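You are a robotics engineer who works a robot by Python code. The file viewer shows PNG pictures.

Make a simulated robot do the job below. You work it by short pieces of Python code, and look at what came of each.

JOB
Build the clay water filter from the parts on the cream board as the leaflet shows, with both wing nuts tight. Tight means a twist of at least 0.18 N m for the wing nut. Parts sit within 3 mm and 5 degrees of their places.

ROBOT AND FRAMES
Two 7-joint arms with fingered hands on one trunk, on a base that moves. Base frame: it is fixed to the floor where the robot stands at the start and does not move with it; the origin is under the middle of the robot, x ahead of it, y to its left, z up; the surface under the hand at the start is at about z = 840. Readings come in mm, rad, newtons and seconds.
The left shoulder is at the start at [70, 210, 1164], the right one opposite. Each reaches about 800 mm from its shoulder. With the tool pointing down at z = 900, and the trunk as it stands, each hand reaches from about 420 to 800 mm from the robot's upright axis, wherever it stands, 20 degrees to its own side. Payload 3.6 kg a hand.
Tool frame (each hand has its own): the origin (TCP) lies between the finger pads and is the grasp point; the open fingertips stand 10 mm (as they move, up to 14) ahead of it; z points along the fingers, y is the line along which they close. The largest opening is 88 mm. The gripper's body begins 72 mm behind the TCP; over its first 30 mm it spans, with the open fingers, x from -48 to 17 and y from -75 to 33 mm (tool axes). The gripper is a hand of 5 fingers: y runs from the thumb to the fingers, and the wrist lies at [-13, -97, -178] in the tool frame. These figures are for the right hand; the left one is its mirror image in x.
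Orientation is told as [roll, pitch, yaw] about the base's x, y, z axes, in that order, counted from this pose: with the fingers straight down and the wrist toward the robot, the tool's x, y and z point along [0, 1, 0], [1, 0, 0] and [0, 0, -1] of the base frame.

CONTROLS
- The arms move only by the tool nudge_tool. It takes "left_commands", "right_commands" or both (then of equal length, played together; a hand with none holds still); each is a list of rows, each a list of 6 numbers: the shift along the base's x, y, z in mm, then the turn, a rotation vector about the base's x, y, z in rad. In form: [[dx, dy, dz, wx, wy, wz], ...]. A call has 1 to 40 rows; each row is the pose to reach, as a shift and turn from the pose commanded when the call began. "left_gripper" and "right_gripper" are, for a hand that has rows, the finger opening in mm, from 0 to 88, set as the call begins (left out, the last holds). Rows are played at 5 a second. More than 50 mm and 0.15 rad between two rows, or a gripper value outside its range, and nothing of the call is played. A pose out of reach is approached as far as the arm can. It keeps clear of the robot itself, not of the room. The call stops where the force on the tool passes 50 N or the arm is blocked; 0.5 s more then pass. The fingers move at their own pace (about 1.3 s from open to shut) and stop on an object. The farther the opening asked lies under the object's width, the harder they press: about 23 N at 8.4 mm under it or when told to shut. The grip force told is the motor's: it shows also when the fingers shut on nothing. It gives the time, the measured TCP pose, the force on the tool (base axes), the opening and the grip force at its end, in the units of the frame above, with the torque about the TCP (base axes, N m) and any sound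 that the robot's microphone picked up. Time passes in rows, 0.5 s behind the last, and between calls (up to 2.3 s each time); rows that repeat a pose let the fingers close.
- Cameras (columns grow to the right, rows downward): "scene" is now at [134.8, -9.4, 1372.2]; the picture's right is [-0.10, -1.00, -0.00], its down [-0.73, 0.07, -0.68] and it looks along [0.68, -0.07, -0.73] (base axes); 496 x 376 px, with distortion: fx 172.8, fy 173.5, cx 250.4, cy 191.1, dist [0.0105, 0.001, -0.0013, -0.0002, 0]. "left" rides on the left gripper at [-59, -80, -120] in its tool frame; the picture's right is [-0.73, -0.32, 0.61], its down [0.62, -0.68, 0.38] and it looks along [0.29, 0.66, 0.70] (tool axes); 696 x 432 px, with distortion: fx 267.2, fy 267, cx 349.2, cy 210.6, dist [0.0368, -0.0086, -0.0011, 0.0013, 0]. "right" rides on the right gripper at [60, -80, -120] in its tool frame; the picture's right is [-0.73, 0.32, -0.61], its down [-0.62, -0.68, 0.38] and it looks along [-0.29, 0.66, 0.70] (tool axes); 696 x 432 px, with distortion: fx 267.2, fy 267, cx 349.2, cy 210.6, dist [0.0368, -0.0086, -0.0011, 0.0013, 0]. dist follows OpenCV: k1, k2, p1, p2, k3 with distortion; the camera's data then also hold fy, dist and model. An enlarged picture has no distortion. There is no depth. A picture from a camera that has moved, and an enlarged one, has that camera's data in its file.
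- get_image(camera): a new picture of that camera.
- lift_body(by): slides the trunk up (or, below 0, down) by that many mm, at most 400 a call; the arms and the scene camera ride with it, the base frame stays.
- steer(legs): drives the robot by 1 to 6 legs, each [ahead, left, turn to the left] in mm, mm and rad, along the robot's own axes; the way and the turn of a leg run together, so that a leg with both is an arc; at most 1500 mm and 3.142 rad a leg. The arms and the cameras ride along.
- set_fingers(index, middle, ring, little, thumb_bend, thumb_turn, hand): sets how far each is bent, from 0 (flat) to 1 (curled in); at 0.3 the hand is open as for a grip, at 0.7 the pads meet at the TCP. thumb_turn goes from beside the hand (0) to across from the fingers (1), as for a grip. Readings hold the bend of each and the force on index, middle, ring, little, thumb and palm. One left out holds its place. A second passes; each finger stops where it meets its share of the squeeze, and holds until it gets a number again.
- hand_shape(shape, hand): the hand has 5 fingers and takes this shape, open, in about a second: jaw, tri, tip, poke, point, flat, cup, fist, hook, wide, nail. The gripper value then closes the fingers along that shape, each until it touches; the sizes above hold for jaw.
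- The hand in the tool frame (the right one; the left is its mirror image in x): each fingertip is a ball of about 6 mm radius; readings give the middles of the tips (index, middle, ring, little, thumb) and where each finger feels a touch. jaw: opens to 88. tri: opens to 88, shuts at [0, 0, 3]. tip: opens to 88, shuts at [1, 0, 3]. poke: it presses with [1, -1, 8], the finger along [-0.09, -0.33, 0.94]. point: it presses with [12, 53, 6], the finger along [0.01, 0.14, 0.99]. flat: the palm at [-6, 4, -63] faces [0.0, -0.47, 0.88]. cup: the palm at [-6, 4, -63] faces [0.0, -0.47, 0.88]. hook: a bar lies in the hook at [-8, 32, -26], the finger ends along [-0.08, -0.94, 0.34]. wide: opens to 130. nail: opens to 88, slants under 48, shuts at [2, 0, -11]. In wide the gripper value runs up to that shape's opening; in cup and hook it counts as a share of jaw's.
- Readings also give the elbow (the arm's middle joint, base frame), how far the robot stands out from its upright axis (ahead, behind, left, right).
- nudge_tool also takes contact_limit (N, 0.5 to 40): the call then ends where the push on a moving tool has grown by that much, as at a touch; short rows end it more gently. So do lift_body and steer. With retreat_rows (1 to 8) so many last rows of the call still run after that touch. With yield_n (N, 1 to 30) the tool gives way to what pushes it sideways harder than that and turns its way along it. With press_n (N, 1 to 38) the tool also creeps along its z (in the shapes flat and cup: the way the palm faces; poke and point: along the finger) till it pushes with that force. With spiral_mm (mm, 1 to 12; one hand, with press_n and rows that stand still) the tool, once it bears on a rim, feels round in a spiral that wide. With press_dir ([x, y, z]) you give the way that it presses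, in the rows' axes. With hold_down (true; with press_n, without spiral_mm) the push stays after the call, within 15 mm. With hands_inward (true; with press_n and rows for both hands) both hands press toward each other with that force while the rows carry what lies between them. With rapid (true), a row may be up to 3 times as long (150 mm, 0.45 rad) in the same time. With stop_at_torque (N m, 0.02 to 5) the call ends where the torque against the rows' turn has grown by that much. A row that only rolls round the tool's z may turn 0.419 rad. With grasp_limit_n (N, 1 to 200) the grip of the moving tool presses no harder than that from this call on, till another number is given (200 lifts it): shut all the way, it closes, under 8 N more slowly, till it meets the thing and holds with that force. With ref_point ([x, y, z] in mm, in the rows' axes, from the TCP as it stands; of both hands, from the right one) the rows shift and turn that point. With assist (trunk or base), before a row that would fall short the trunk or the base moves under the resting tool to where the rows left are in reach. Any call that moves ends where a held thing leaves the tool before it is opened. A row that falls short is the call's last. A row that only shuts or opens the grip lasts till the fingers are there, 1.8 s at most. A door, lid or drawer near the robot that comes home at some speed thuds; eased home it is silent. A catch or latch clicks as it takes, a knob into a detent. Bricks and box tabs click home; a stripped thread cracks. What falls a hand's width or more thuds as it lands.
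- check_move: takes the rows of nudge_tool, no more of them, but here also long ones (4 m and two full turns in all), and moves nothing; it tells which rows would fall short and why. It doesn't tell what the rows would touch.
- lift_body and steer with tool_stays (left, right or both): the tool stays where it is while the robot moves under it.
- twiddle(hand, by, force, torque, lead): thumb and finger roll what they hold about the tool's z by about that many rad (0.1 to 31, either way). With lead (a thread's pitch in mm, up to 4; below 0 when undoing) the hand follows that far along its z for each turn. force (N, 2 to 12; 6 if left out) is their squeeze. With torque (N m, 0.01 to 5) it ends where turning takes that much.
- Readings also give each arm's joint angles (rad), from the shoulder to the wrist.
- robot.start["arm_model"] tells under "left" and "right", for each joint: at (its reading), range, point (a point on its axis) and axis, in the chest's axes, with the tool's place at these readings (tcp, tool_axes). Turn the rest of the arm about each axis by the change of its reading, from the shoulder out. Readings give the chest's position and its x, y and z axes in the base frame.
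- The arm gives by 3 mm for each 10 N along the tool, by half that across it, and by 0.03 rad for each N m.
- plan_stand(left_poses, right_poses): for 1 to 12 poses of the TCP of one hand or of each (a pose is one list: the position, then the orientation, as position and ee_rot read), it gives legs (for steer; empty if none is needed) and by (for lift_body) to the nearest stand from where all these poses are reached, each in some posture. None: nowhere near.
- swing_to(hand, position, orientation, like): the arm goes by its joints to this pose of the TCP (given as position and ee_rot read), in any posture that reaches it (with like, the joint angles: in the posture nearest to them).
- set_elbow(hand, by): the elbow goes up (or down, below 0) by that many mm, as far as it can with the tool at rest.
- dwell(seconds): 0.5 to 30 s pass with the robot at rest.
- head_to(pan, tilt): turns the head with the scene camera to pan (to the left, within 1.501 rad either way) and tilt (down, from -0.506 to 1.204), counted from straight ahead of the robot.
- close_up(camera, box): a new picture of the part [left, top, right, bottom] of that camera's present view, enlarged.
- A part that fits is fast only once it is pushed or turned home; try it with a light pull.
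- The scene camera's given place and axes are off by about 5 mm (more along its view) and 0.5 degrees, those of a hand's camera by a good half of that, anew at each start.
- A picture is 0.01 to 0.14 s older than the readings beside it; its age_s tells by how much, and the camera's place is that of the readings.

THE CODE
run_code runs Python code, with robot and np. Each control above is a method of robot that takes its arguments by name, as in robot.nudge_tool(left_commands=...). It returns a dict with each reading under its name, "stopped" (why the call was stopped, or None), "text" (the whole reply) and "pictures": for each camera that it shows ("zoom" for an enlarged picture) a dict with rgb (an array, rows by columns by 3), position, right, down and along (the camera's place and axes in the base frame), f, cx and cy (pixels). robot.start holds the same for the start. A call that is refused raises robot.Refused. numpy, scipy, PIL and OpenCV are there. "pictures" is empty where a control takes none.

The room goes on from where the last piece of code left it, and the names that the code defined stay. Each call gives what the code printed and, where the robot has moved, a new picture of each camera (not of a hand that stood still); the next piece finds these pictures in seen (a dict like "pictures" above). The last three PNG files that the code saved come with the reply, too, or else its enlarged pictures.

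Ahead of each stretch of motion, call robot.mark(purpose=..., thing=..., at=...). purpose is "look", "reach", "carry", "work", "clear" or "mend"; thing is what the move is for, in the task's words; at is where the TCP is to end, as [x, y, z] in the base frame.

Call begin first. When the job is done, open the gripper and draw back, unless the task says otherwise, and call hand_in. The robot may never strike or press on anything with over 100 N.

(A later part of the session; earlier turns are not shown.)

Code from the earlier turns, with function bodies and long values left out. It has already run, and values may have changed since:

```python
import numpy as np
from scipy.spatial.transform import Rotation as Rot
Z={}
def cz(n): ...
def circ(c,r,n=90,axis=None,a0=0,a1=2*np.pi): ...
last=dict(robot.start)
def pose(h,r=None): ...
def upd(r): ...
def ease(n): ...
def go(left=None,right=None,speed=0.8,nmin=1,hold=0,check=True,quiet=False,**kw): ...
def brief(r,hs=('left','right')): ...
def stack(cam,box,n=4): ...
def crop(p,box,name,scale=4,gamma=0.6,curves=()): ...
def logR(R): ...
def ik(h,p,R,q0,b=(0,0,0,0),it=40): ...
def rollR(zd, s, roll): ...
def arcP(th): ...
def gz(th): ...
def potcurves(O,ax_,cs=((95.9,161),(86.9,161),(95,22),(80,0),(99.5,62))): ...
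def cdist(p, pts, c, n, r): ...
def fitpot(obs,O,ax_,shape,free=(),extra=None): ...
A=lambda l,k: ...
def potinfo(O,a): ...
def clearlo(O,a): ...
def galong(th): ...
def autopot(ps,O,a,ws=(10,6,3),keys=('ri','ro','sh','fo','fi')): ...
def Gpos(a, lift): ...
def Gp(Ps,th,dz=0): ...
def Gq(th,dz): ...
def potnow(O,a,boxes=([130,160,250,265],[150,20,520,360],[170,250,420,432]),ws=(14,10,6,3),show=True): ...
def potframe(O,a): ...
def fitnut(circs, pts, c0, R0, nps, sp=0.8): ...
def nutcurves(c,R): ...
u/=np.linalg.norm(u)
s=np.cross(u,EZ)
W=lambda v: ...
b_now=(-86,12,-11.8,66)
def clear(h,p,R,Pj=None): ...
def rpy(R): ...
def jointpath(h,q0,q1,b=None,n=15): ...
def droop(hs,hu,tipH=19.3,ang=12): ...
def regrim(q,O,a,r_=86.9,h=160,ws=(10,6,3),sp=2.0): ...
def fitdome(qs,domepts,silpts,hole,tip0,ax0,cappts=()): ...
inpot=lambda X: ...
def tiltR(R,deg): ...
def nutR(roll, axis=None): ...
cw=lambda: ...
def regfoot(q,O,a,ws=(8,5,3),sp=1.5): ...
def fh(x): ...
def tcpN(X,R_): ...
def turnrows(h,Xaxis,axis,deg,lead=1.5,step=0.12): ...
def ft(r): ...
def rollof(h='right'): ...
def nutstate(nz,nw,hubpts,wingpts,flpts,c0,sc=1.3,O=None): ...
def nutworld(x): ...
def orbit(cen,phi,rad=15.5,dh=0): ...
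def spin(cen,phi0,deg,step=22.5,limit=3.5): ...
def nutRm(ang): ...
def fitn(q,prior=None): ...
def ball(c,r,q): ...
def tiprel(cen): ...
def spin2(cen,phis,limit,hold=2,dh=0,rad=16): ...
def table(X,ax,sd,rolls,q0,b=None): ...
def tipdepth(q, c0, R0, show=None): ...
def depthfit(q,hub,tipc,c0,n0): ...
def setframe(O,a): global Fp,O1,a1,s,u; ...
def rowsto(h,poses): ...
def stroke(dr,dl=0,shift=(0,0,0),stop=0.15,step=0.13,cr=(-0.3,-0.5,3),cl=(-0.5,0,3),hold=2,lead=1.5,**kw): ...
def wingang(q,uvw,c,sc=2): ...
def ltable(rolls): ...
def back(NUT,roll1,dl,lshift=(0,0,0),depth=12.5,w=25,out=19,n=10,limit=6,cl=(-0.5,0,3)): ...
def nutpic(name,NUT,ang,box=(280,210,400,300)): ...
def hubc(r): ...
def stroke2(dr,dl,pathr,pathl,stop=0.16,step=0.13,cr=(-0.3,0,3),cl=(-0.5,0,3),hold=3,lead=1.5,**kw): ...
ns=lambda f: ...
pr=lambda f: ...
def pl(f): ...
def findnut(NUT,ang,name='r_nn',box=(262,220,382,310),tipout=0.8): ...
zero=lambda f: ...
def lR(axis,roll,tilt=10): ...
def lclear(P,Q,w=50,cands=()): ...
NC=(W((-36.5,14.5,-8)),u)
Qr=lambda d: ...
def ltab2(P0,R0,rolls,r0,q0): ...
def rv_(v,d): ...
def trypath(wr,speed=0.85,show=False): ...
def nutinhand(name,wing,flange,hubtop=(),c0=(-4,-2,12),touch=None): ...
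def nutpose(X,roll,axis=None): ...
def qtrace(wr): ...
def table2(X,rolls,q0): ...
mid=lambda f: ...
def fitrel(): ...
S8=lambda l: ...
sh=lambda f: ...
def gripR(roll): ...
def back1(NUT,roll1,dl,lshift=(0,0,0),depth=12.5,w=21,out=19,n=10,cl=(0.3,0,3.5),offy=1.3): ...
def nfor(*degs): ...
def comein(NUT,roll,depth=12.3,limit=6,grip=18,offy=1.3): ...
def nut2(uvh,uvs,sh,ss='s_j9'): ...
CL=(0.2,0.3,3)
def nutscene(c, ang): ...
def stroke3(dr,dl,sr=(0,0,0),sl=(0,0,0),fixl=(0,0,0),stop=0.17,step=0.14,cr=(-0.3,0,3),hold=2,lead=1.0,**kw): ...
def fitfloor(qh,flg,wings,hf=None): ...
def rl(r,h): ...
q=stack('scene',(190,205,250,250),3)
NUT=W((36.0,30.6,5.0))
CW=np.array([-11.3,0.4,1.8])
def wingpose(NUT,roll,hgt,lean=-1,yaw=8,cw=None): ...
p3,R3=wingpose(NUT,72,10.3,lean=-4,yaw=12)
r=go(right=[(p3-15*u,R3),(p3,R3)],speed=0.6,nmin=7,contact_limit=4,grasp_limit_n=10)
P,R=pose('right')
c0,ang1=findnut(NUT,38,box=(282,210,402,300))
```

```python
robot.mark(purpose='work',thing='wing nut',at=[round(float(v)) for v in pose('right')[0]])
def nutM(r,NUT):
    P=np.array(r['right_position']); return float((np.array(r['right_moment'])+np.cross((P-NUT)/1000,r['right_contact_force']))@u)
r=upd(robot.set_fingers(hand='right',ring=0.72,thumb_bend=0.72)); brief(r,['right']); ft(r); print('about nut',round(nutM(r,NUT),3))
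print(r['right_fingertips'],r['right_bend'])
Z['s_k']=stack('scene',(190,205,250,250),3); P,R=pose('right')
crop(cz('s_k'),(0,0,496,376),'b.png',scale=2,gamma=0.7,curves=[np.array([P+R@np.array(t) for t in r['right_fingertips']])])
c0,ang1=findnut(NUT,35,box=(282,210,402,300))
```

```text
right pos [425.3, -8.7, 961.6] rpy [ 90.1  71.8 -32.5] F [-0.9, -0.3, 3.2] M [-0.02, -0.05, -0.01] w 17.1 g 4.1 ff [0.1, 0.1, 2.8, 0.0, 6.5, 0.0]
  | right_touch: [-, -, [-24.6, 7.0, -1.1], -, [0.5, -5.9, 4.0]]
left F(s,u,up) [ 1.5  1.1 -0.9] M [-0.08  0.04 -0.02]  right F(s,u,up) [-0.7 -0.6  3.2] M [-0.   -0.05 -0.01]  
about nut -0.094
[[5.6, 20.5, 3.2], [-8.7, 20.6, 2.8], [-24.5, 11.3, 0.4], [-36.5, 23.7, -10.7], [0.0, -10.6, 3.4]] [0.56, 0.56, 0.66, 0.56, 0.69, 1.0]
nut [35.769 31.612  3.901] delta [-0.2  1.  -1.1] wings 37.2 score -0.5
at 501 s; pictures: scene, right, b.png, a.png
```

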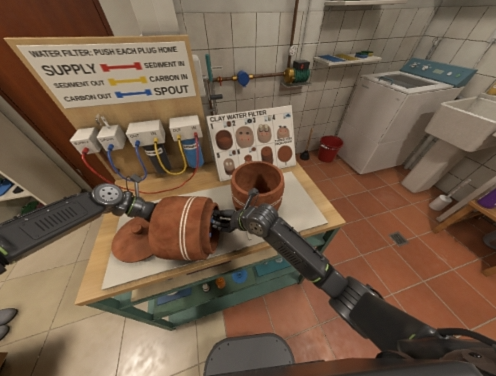

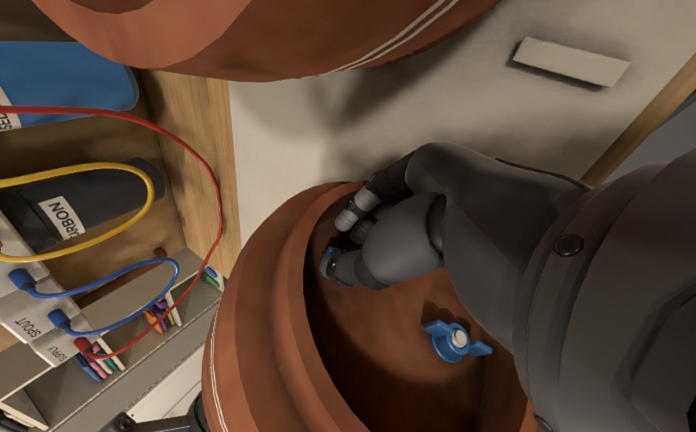

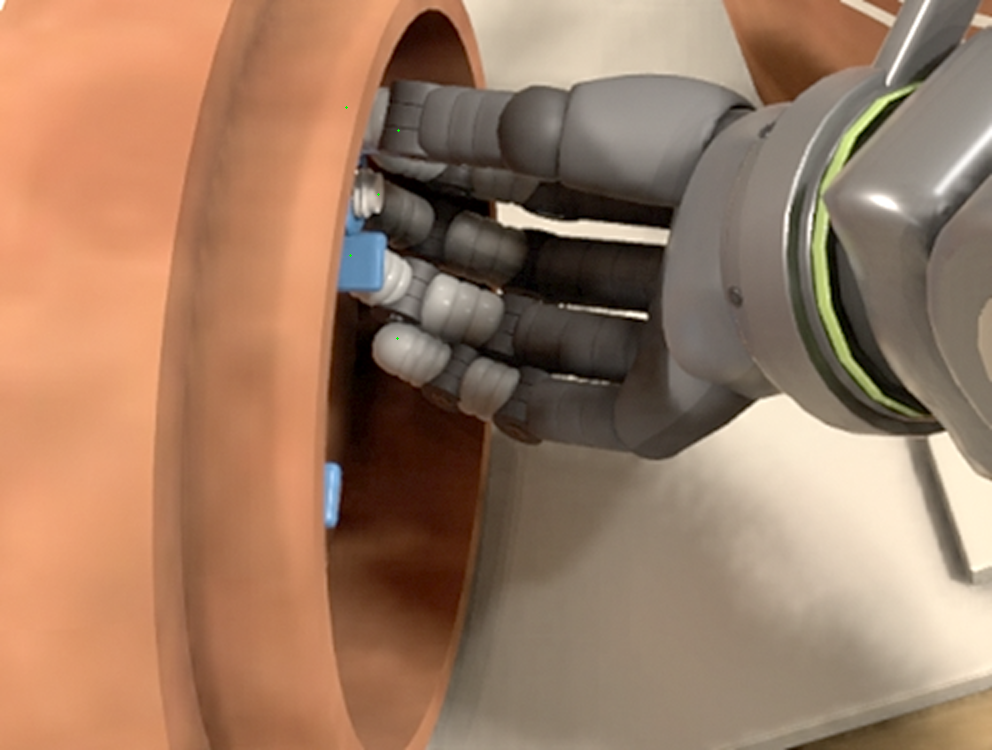

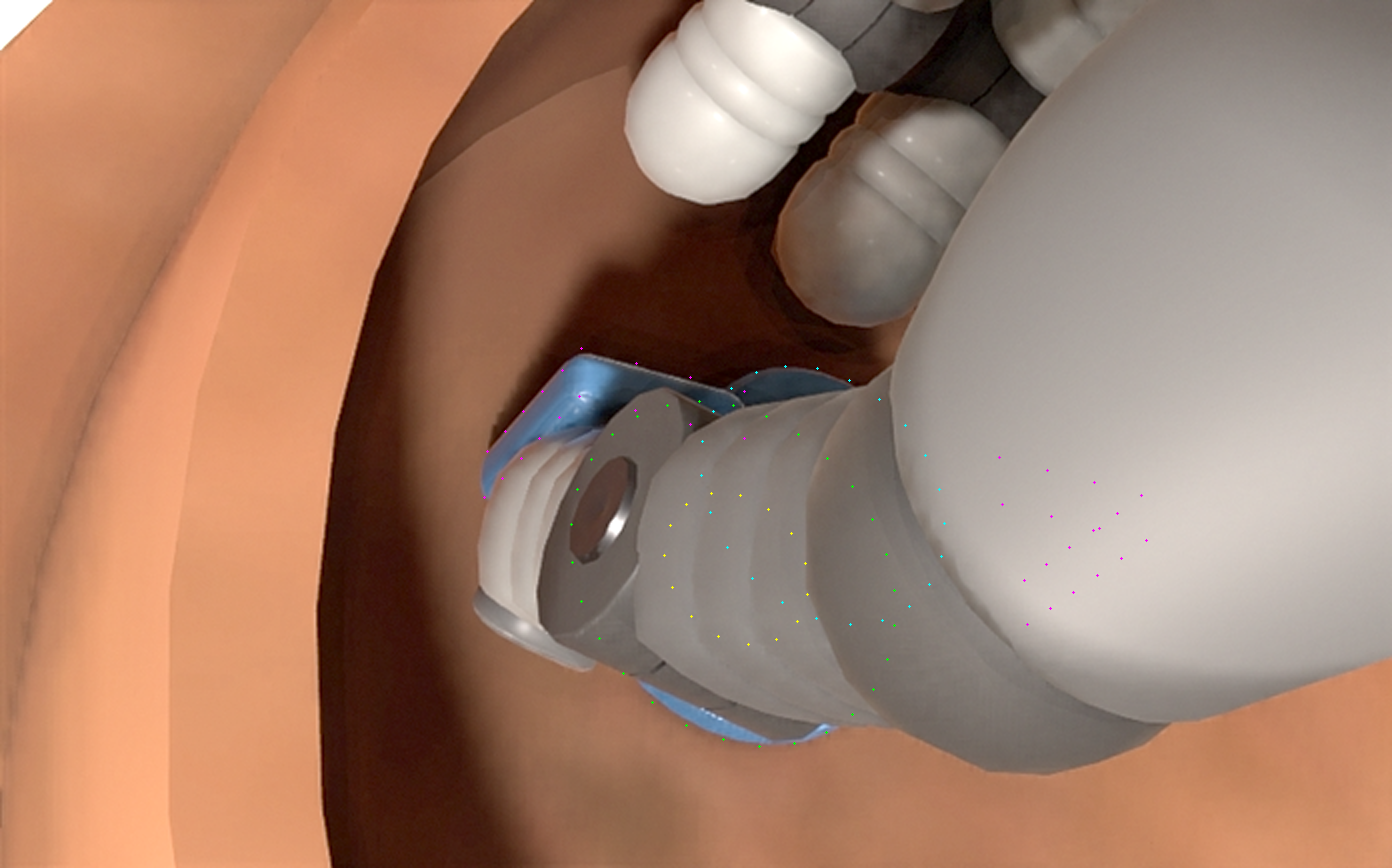

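```python
r=stroke3(16,2.5,cr=(-9,0,2),sr=(0,0,0.5),stop=0.2,step=0.035,lead=0,hold=2); print('about nut',round(nutM(r,NUT),3))
print(r['right_fingertips'],r['right_bend'])
Z['s_k']=stack('scene',(190,205,250,250),3); P,R=pose('right')
crop(cz('s_k'),(0,0,496,376),'b.png',scale=2,gamma=0.7,curves=[np.array([P+R@np.array(t) for t in r['right_fingertips']])])
c0,ang1=findnut(NUT,35,box=(282,210,402,300))
```

```text
left pos [453.9, 95.4, 959.1] rpy [-64.7  65.1   0.9] F [1.1, 0.1, -0.6] M [-0.09, 0.17, -0.02] w 38.9 g 23.3 ff [9.9, 13.4, 0.0, 0.0, 22.2, 0.1]
right pos [424.4, -9.7, 958.1] rpy [ 38.8  85.5 -83.3] F [0.4, -2.2, 2.4] M [-0.05, -0.14, 0.01] w 17.2 g 6.5 ff [0.0, 0.0, 5.4, 0.0, 7.3, 0.0]
  | left_touch: [[-5.8, 22.8, 2.4], [8.1, 25.8, 3.0], -, -, [0.0, -25.9, 2.8]] / right_touch: [-, -, [-25.0, 9.2, 1.4], -, [1.4, -7.2, 3.0]]
left F(s,u,up) [ 1.   0.5 -0.6] M [-0.14  0.13 -0.02]  right F(s,u,up) [ 1.1 -1.9  2.4] M [ 0.   -0.15  0.01]  
rolls 88.0 66.5 [46.779 15.785  7.495] [ 38.542 124.636   8.495]
about nut -0.172
[[5.6, 20.5, 3.2], [-8.7, 20.6, 2.8], [-23.9, 11.4, 0.1], [-36.5, 23.7, -10.7], [-1.0, -9.8, 2.2]] [0.56, 0.56, 0.64, 0.56, 0.68, 1.0]
nut [  7.357  30.6   -26.073] delta [-28.6   0.  -31.1] wings 210.8 score 0.0
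at 505 s; pictures: scene, right, b.png, a.png
```

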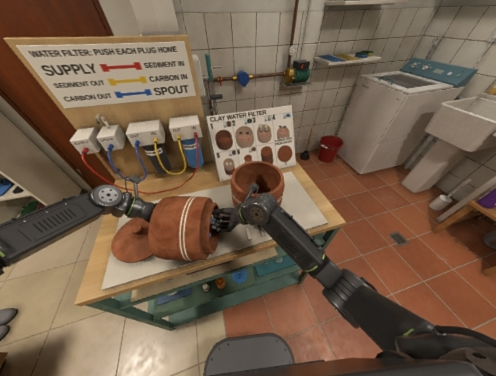

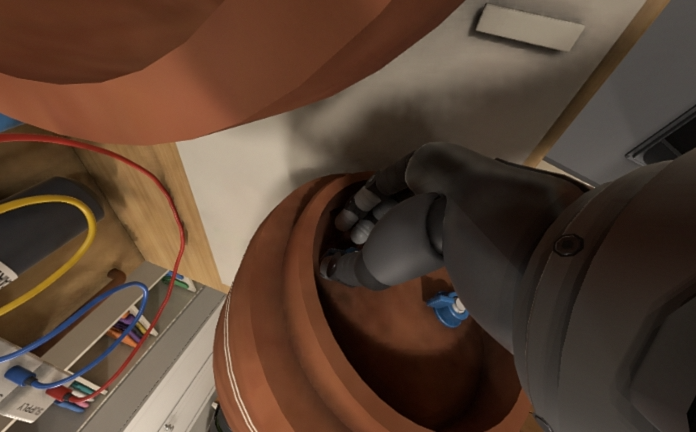

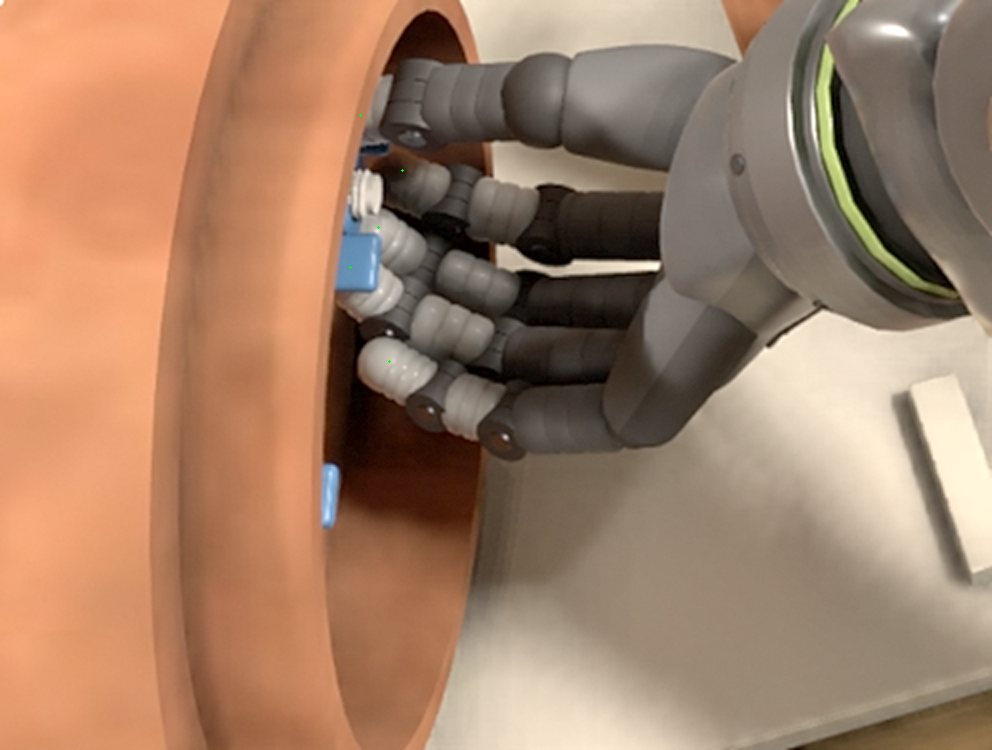

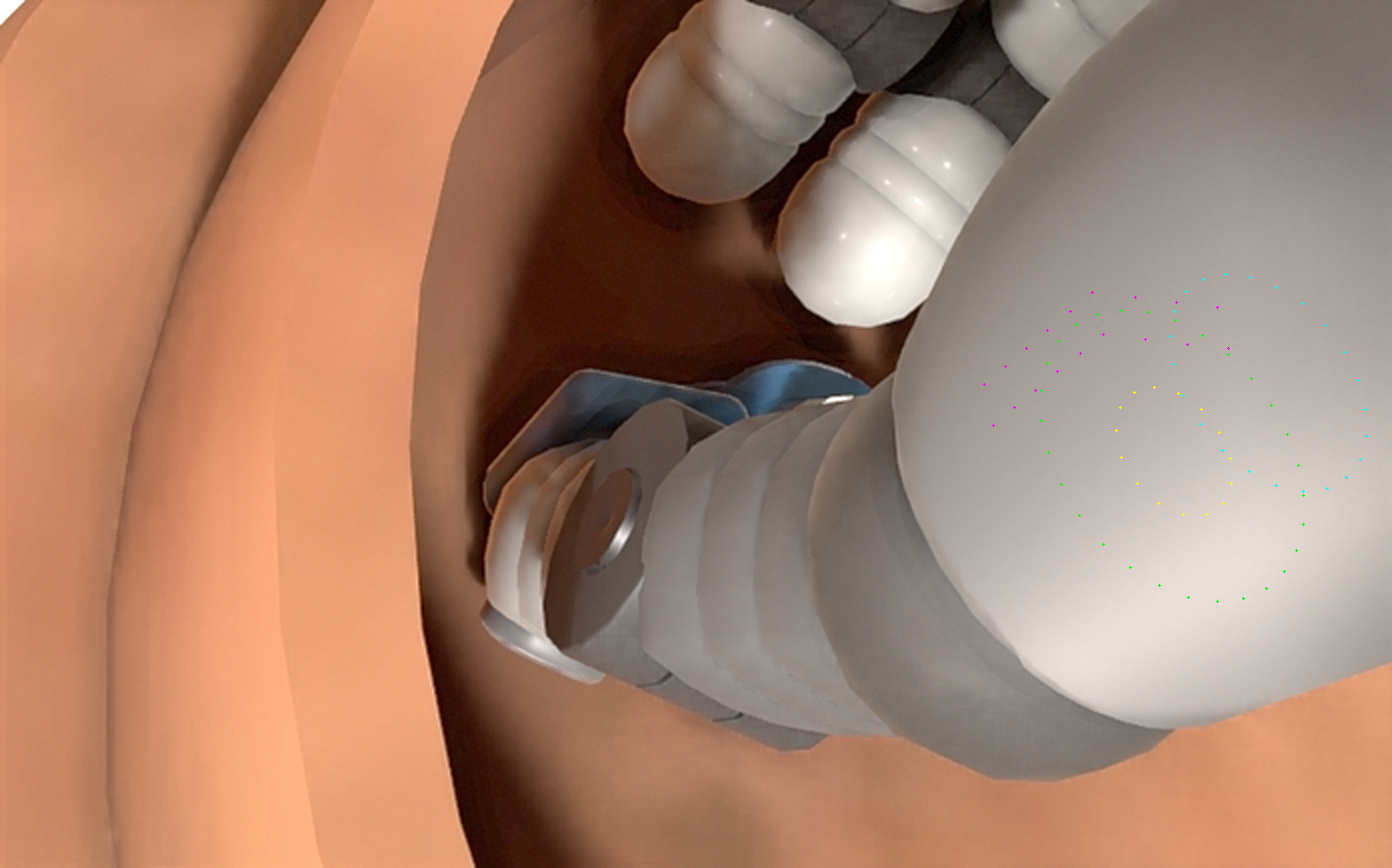

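```python
def leftturn(dl,stop,step=0.04,hold=2):
    P,R=pose('left'); X=P+R@np.array(CL); rows=turnrows('left',X,u,-dl,lead=0,step=step)
    r=upd(robot.nudge_tool(left_commands=rows+[rows[-1]]*hold,stop_at_torque=stop)); brief(r); ft(r); print('rolls',rollof('right').round(1),rollof('left').round(1)); return r
Z['s_k0']=stack('scene',(190,205,250,250),3)
r=leftturn(22,0.38); print('about nut',round(nutM(r,NUT),3))
print(r['right_fingertips'],r['right_bend'],r['left_fingertips'])
Z['s_k']=stack('scene',(190,205,250,250),3)
crop(cz('s_k'),(0,0,496,376),'b.png',scale=2,gamma=0.7)
q=stack('right',(282,210,402,300),2); crop(q,(0,0,696,432),'a.png',scale=2,gamma=0.7)
```

```text
left pos [455.9, 94.8, 964.7] rpy [-75.9  43.7  -7.9] F [5.7, -1.5, 13.1] M [-0.08, 0.41, -0.09] w 35.7 g 22.9 ff [4.1, 10.7, 0.1, 0.1, 26.2, 0.0]
right pos [424.2, -9.4, 958.0] rpy [ 38.3  85.6 -83.8] F [1.0, -0.4, 2.3] M [-0.05, -0.12, -0.02] w 17.2 g 5.3 ff [0.1, 0.0, 4.4, 0.0, 6.0, 0.0]
  | left_touch: [[-6.2, 18.0, 3.2], [7.0, 25.1, 3.2], -, -, [-1.2, -23.5, 2.7]] / right_touch: [-, -, [-24.1, 8.2, 0.3], -, [1.3, -5.7, 3.5]]
left F(s,u,up) [ 5.9  0.5 13.1] M [-0.22  0.36 -0.09]  right F(s,u,up) [ 1.1 -0.   2.3] M [-0.01 -0.13 -0.02]  
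rolls 88.1 44.3
about nut -0.151
[[5.6, 20.5, 3.2], [-8.7, 20.6, 2.8], [-23.9, 11.4, 0.1], [-36.5, 23.7, -10.7], [-1.0, -9.8, 2.2]] [0.56, 0.56, 0.65, 0.56, 0.69, 1.0] [[-7.5, 20.5, 3.7], [7.3, 27.3, 3.1], [20.7, -4.3, -54.9], [31.0, -5.4, -59.5], [-3.4, -26.4, 1.7]]
at 509 s; pictures: scene, left, b.png, a.png
```

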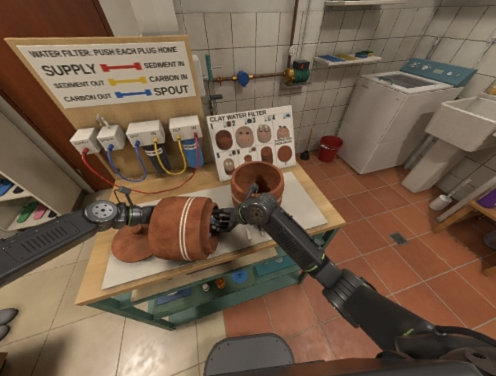

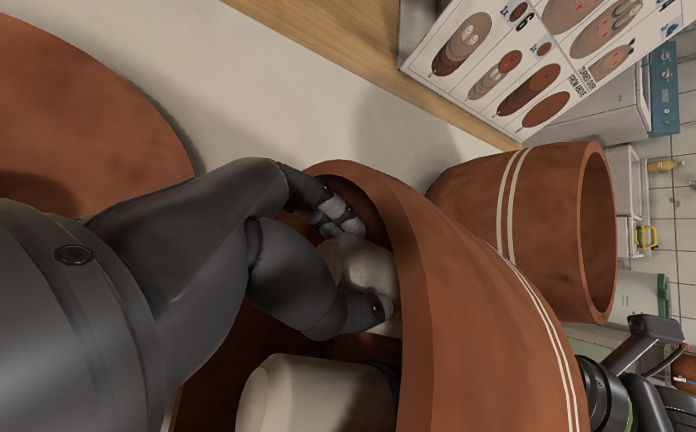

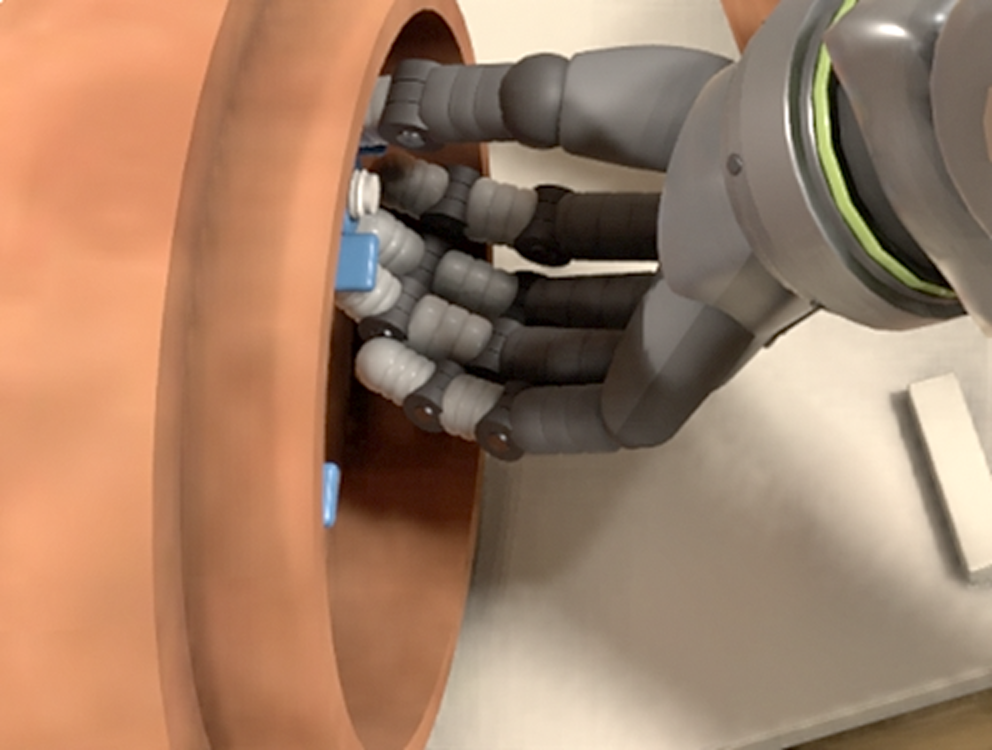

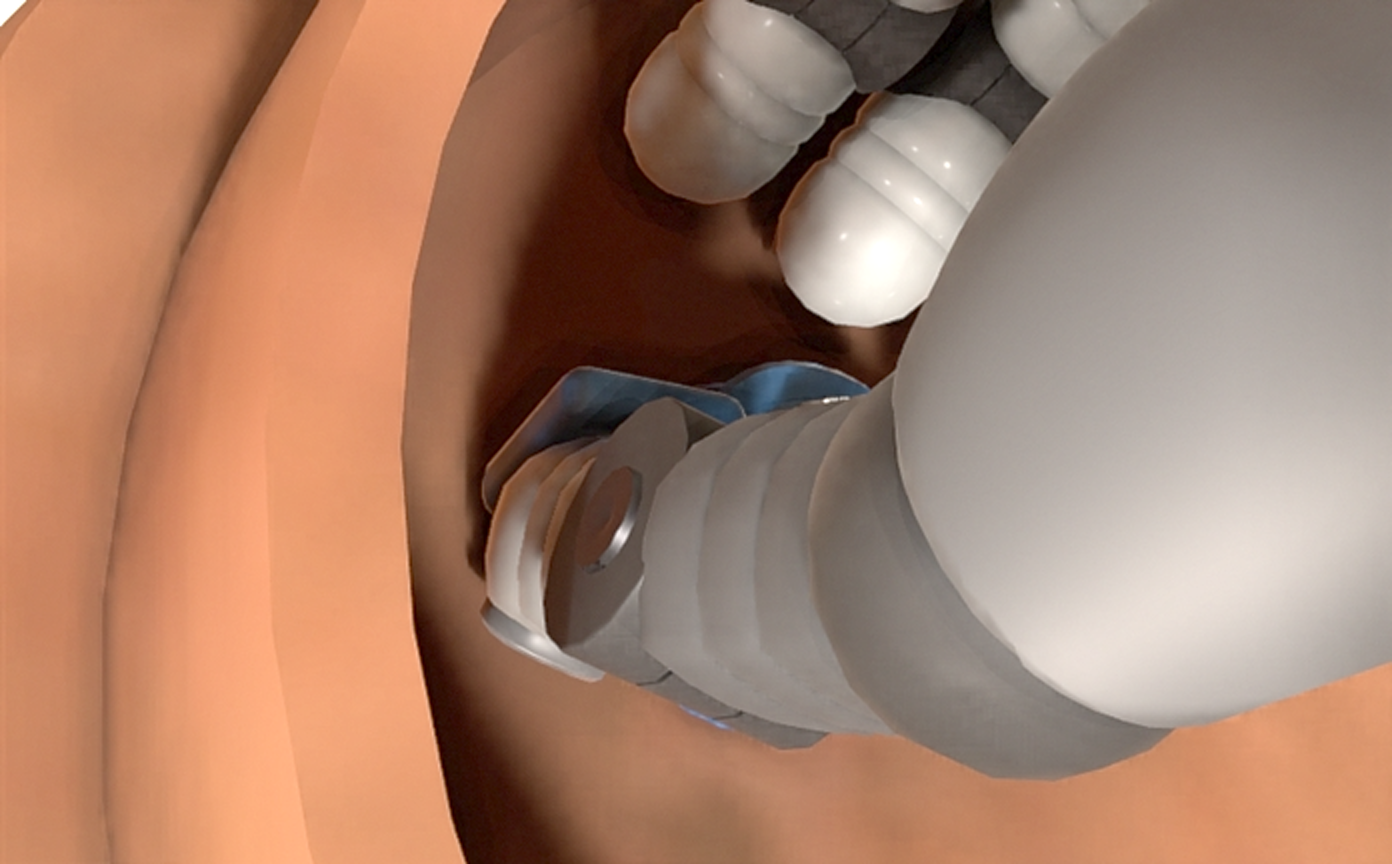

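```python
P,R=pose('right'); CW2=np.array([-12.3,0.8,1.5]); X=P+R@CW2; print(inpot(X))
def wp(X,roll,lean,yaw,cw=CW2):
    R=rollR(u,s,roll)@Rot.from_rotvec([np.radians(lean),np.radians(yaw),0]).as_matrix(); return X-R@cw,R
for lean,yaw in ((-10,12),(-13,10),(-13,6)):
  q_=np.array(last['right_joint angles']); o=[]
  for ro in (70,85,100,108,115):
    p,Rr=wp(X,ro,lean,yaw); q_,err,mg,j,Pj=ik('right',p,Rr,q_,b_now); o.append((ro,round(mg,2),j,int(clear('right',p,Rr,Pj)[0])))
  print(lean,yaw,o)
```

```text
[34.814 19.964  5.922]
-10 12 [(70, np.float64(0.27), 5, 38), (85, np.float64(0.18), 5, 31), (100, np.float64(0.09), 6, 17), (108, np.float64(0.05), 6, 7), (115, np.float64(0.01), 6, -3)]
-13 10 [(70, np.float64(0.23), 5, 37), (85, np.float64(0.16), 5, 34), (100, np.float64(0.08), 6, 15), (108, np.float64(0.05), 6, 5), (115, np.float64(0.31), 6, -3)]
-13 6 [(70, np.float64(0.25), 5, 34), (85, np.float64(0.2), 6, 26), (100, np.float64(0.14), 6, 7), (108, np.float64(0.17), 6, -2), (115, np.float64(0.39), 6, -11)]
at 509 s; pictures: none, as the robot has not moved
```

```python
robot.mark(purpose='work',thing='wing nut',at=[round(float(v)) for v in pose('right')[0]])
n=7; P,R=pose('right'); rows=[]
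for f in ease(n)[0]:
    p,Rr=wp(X,88+(70-88)*f,-4-6*f,12); rows.append(list(p-P)+list(logR(Rr@R.T)))
print(np.round(rows[0],3),np.round(rows[-1],3))
r=upd(robot.nudge_tool(right_commands=rows,left_commands=[[0]*6]*n,left_gripper=52,grasp_limit_n=200)); brief(r); ft(r); print('about nut',round(nutM(r,NUT),3))
print(r['right_fingertips'],r['right_bend'],r['left_fingertips'])
r=upd(robot.set_fingers(hand='right',ring=0.78,thumb_bend=0.74)); brief(r,['right']); ft(r); print('about nut',round(nutM(r,NUT),3))
print(r['right_fingertips'],r['right_bend'])
Z['s_k']=stack('scene',(190,205,250,250),3)
crop(cz('s_k'),(0,0,496,376),'b.png',scale=2,gamma=0.7)
q=stack('right',(282,210,402,300),2); crop(q,(0,0,696,432),'a.png',scale=2,gamma=0.7)
```

```text
[-0.026  0.02   0.249 -0.015 -0.014 -0.   ] [-0.976  0.477  3.735 -0.198 -0.244 -0.021]
left pos [456.0, 94.4, 966.8] rpy [-76.3  44.3  -8.2] F [0.5, 0.3, 0.5] M [0.0, 0.0, 0.02] w 51.4 g 0.1 ff [0.0, 0.0, 0.0, 0.1, 0.0, 0.0]
right pos [422.7, -8.7, 961.5] rpy [ 75.6  68.6 -48.1] F [0.3, 1.9, 2.2] M [0.0, -0.05, -0.06] w 12.9 g 2.6 ff [0.0, 0.1, 1.3, 0.1, 3.2, 0.0]
  | right_touch: [-, -, [-24.7, 4.3, -2.3], -, [1.3, -2.2, 3.2]]
left F(s,u,up) [0.4 0.5 0.5] M [0.   0.   0.02]  right F(s,u,up) [-0.4  1.9  2.2] M [ 0.02 -0.05 -0.06]  
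about nut -0.069
[[5.6, 20.5, 3.2], [-8.7, 20.6, 2.8], [-23.6, 8.8, -0.6], [-36.5, 23.7, -10.7], [1.4, -7.3, 2.4]] [0.56, 0.56, 0.69, 0.56, 0.7, 1.0] [[-7.6, 32.0, 3.3], [7.2, 32.1, 2.8], [21.4, -5.6, -45.8], [29.2, -6.8, -51.4], [0.2, -32.6, 2.2]]
right pos [422.8, -7.6, 963.2] rpy [ 76.1  68.2 -47.4] F [0.4, 1.7, 4.2] M [-0.07, -0.2, 0.03] w 8.5 g 10.7 ff [0.0, 0.0, 9.6, 0.0, 14.3, 0.0]
  | right_touch: [-, -, [-22.4, 5.7, -0.5], -, [0.2, 1.8, 2.3]]
left F(s,u,up) [ 0.9 -0.  -0.8] M [0.01 0.01 0.  ]  right F(s,u,up) [-0.2  1.7  4.2] M [ 0.   -0.21  0.03]  
about nut -0.249
[[5.6, 20.5, 3.2], [-8.7, 20.6, 2.8], [-23.0, 8.5, -0.8], [-36.5, 23.7, -10.7], [1.0, -1.0, 0.4]] [0.56, 0.56, 0.7, 0.56, 0.74, 1.0]
at 513 s; pictures: scene, right, left, b.png, a.png
```

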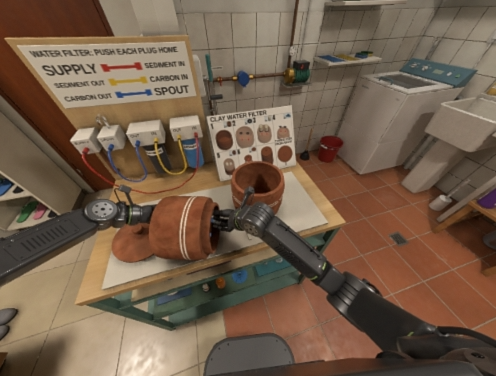

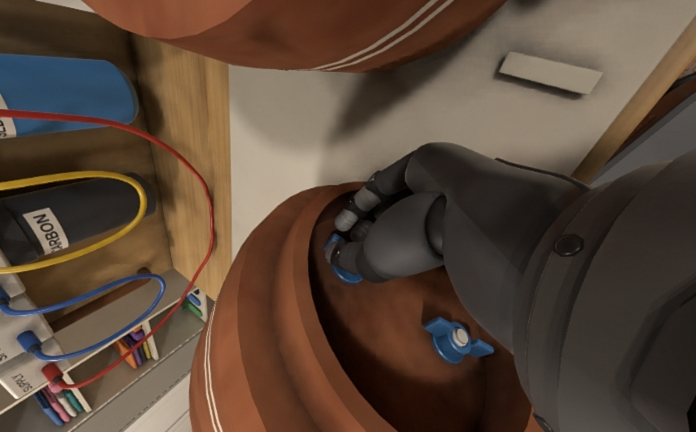

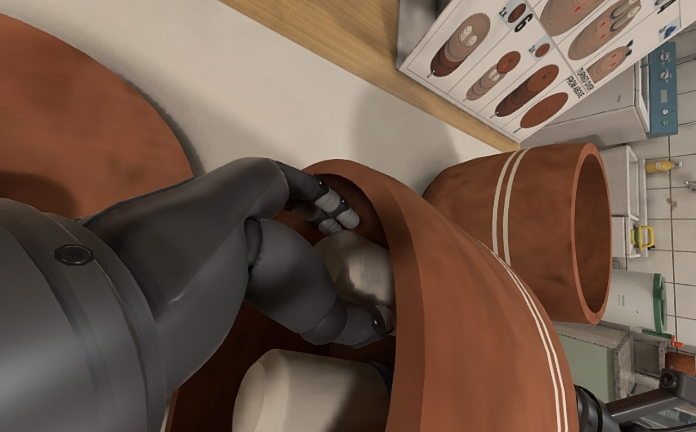

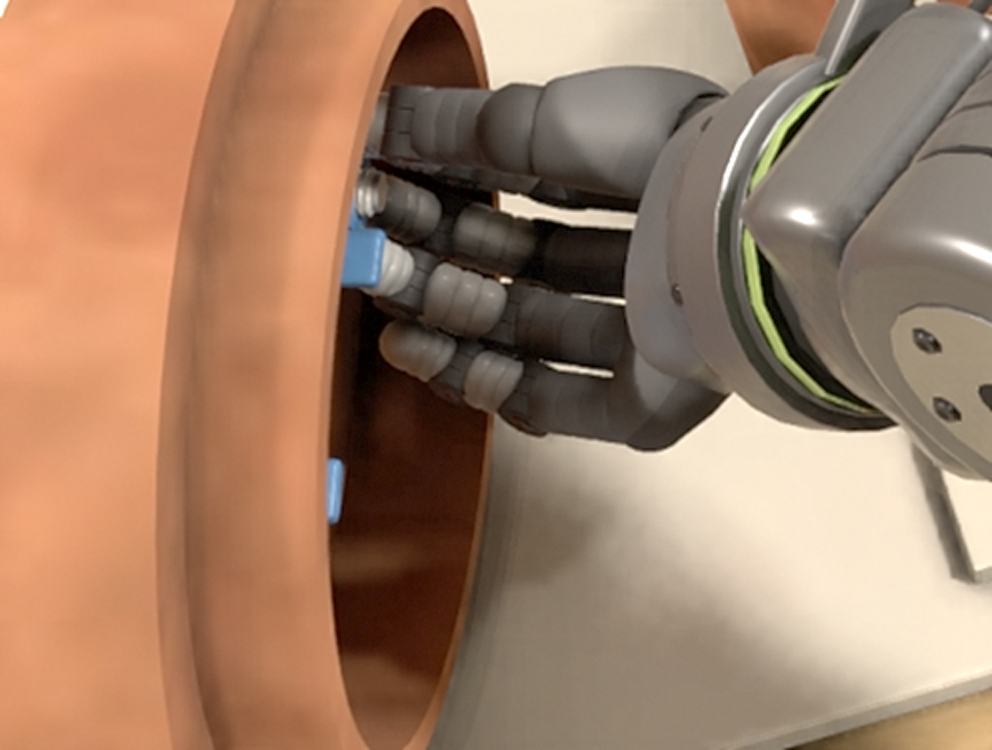

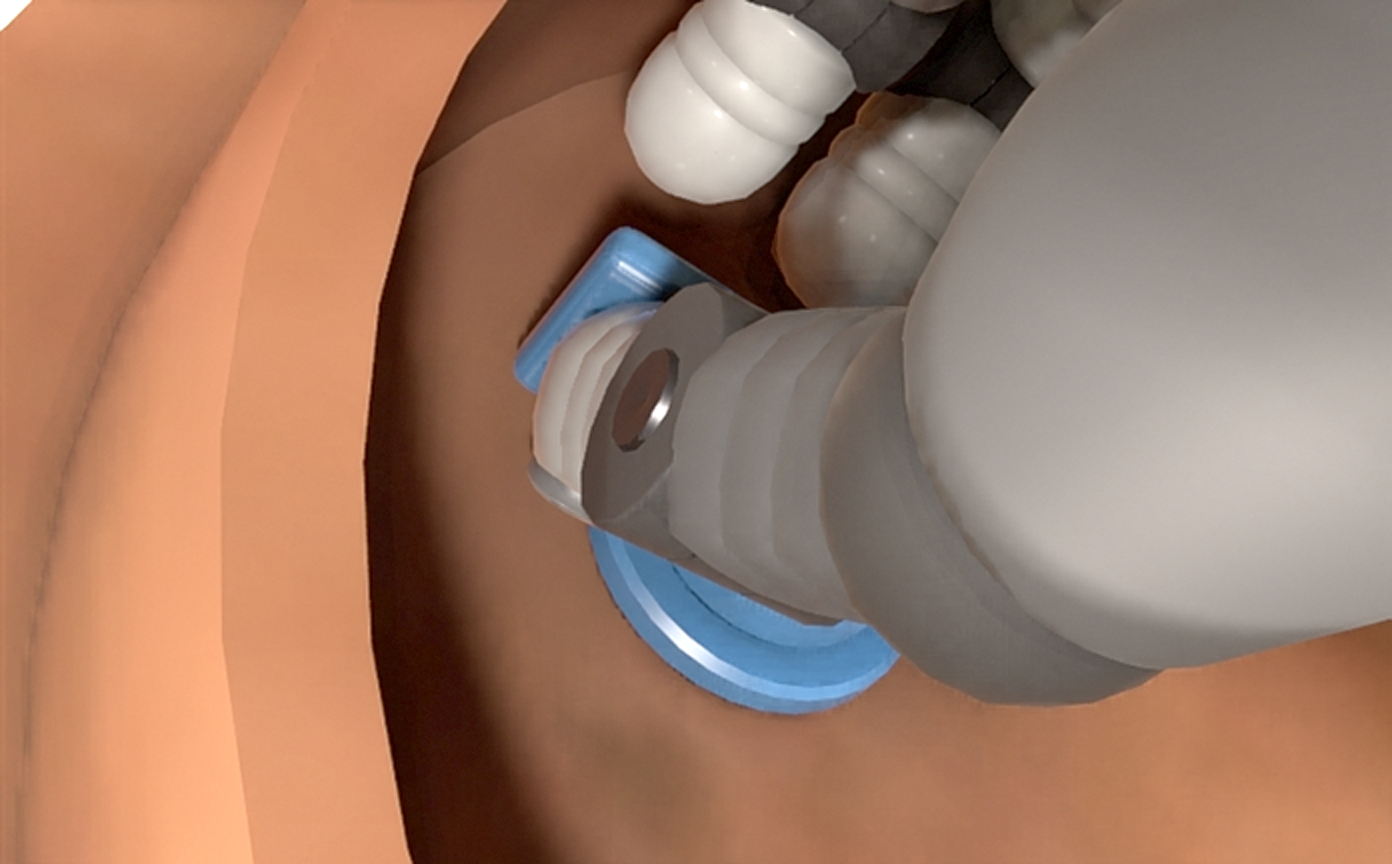

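```python
r=stroke3(11,0,cr=(-10,2,1),sr=(0,0,0.7),stop=0.13,step=0.035,lead=0,hold=3); print('about nut',round(nutM(r,NUT),3))
print(r['right_fingertips'],r['right_bend']); print([l for l in r['text'].split('\n') if 'mean' in l])
Z['s_k']=stack('scene',(190,205,250,250),3)
crop(cz('s_k'),(0,0,496,376),'b.png',scale=2,gamma=0.7)
q=stack('right',(282,210,402,300),2); crop(q,(0,0,696,432),'a.png',scale=2,gamma=0.7)
```

```text
left pos [456.2, 94.7, 966.5] rpy [-76.3  44.2  -8.2] F [0.6, 0.3, -1.1] M [0.02, 0.0, 0.01] w 50.9 g 0.1 ff [0.1, 1.3, 0.0, 0.0, 0.1, 0.0]
right pos [424.4, -8.2, 960.3] rpy [ 52.   77.  -70.8] F [0.4, 2.2, 5.5] M [-0.04, -0.23, 0.03] w 9.0 g 12.2 ff [0.0, 0.0, 10.7, 0.0, 15.0, 0.1]
  | left_touch: [-, [7.7, 26.6, 2.8], -, -, -] / right_touch: [-, -, [-23.0, 6.9, -0.9], -, [0.1, 1.4, 1.9]]
left F(s,u,up) [ 0.5  0.5 -1.1] M [0.02 0.01 0.01]  right F(s,u,up) [-0.4  2.2  5.5] M [ 0.04 -0.23  0.03]  
rolls 81.7 44.8 [46.266 17.195  9.695] [ 40.943 124.765  15.895]
about nut -0.288
[[5.6, 20.5, 3.2], [-8.7, 20.6, 2.8], [-23.9, 9.0, -1.6], [-36.5, 23.7, -10.7], [-0.2, -2.5, 0.6]] [0.56, 0.56, 0.68, 0.56, 0.73, 1.0]
['left_mean force: [0.98, -0.13, -0.48]', 'right_mean force: [0.0, 2.52, 4.99]']
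at 515 s; pictures: scene, right, b.png, a.png
```

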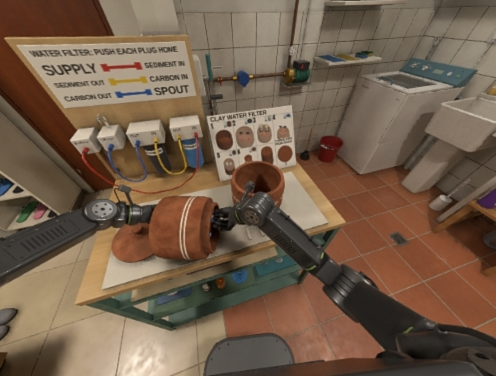

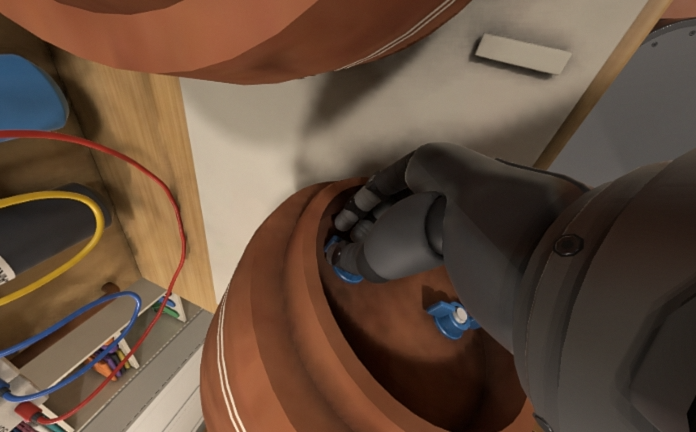

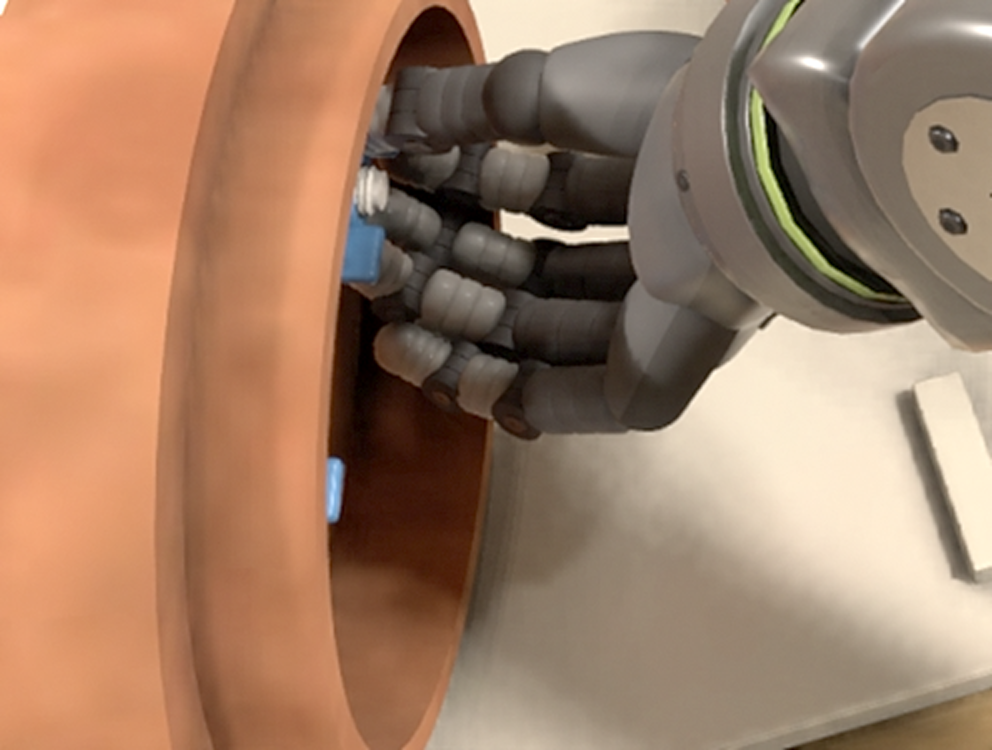

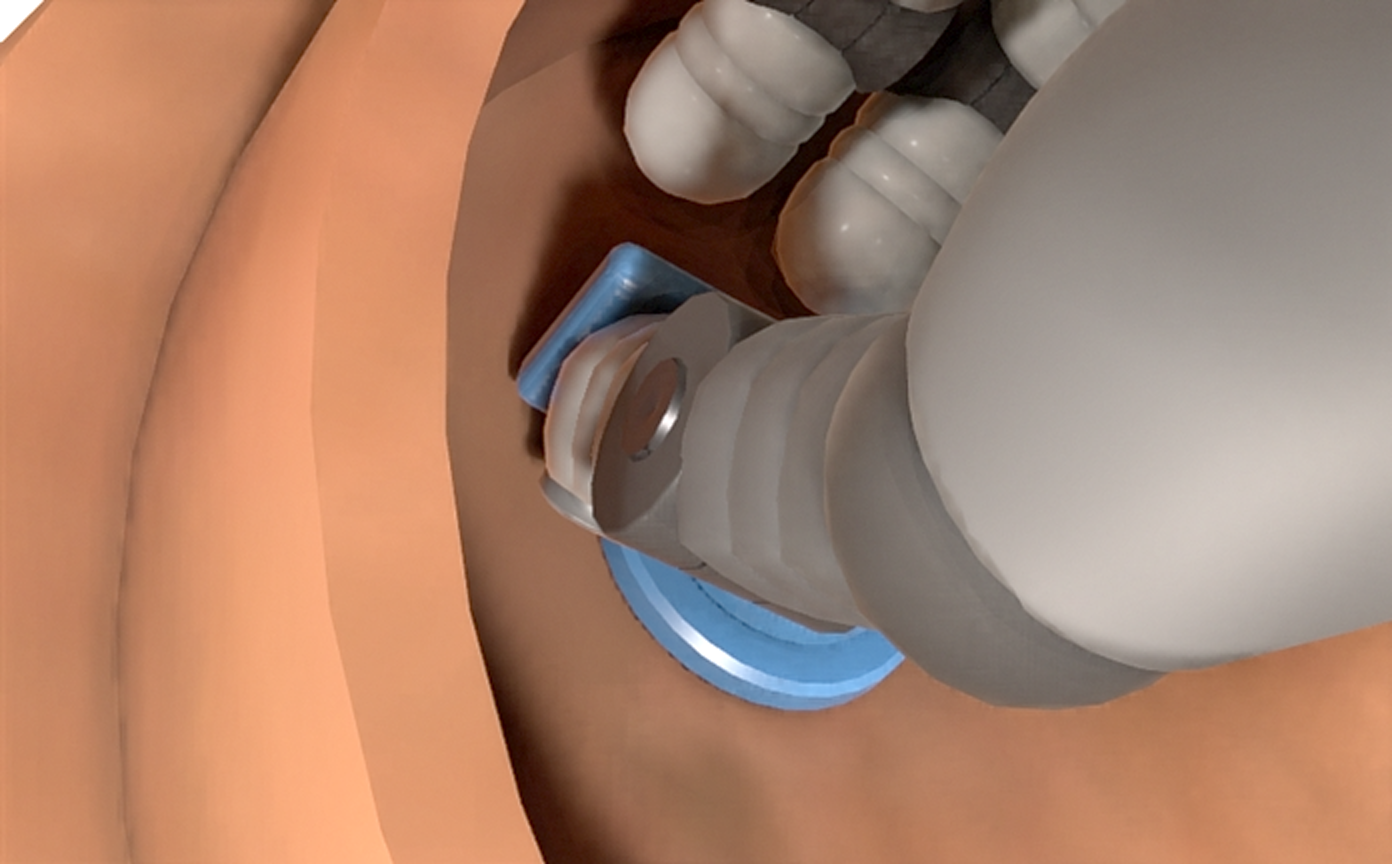

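```python
print('NC',NC)
cN,angN=findnut(W((-37,29,-8)),20,box=(400,280,500,350))
Z['l_c']=stack('left',(200,220,420,432),3); q=cz('l_c')
tp=W((-37,137,-10))
crop(q,(0,0,q['rgb'].shape[1],q['rgb'].shape[0]),'b.png',scale=2,gamma=0.6,curves=[circ(tp,17,40,u),circ(tp-9*u,25,40,u),circ(W((36,137,5)),17,40,u),circ(W((36,128,5)),25,40,u)])
```

```text
NC (array([341.071,  30.304, 942.641]), array([0.287, 0.958, 0.   ]))
nut [-40.92   28.718  -8.091] delta [-3.9 -0.3 -0.1] wings 19.8 score -37.1
at 515 s; pictures: a.png, b.png
```

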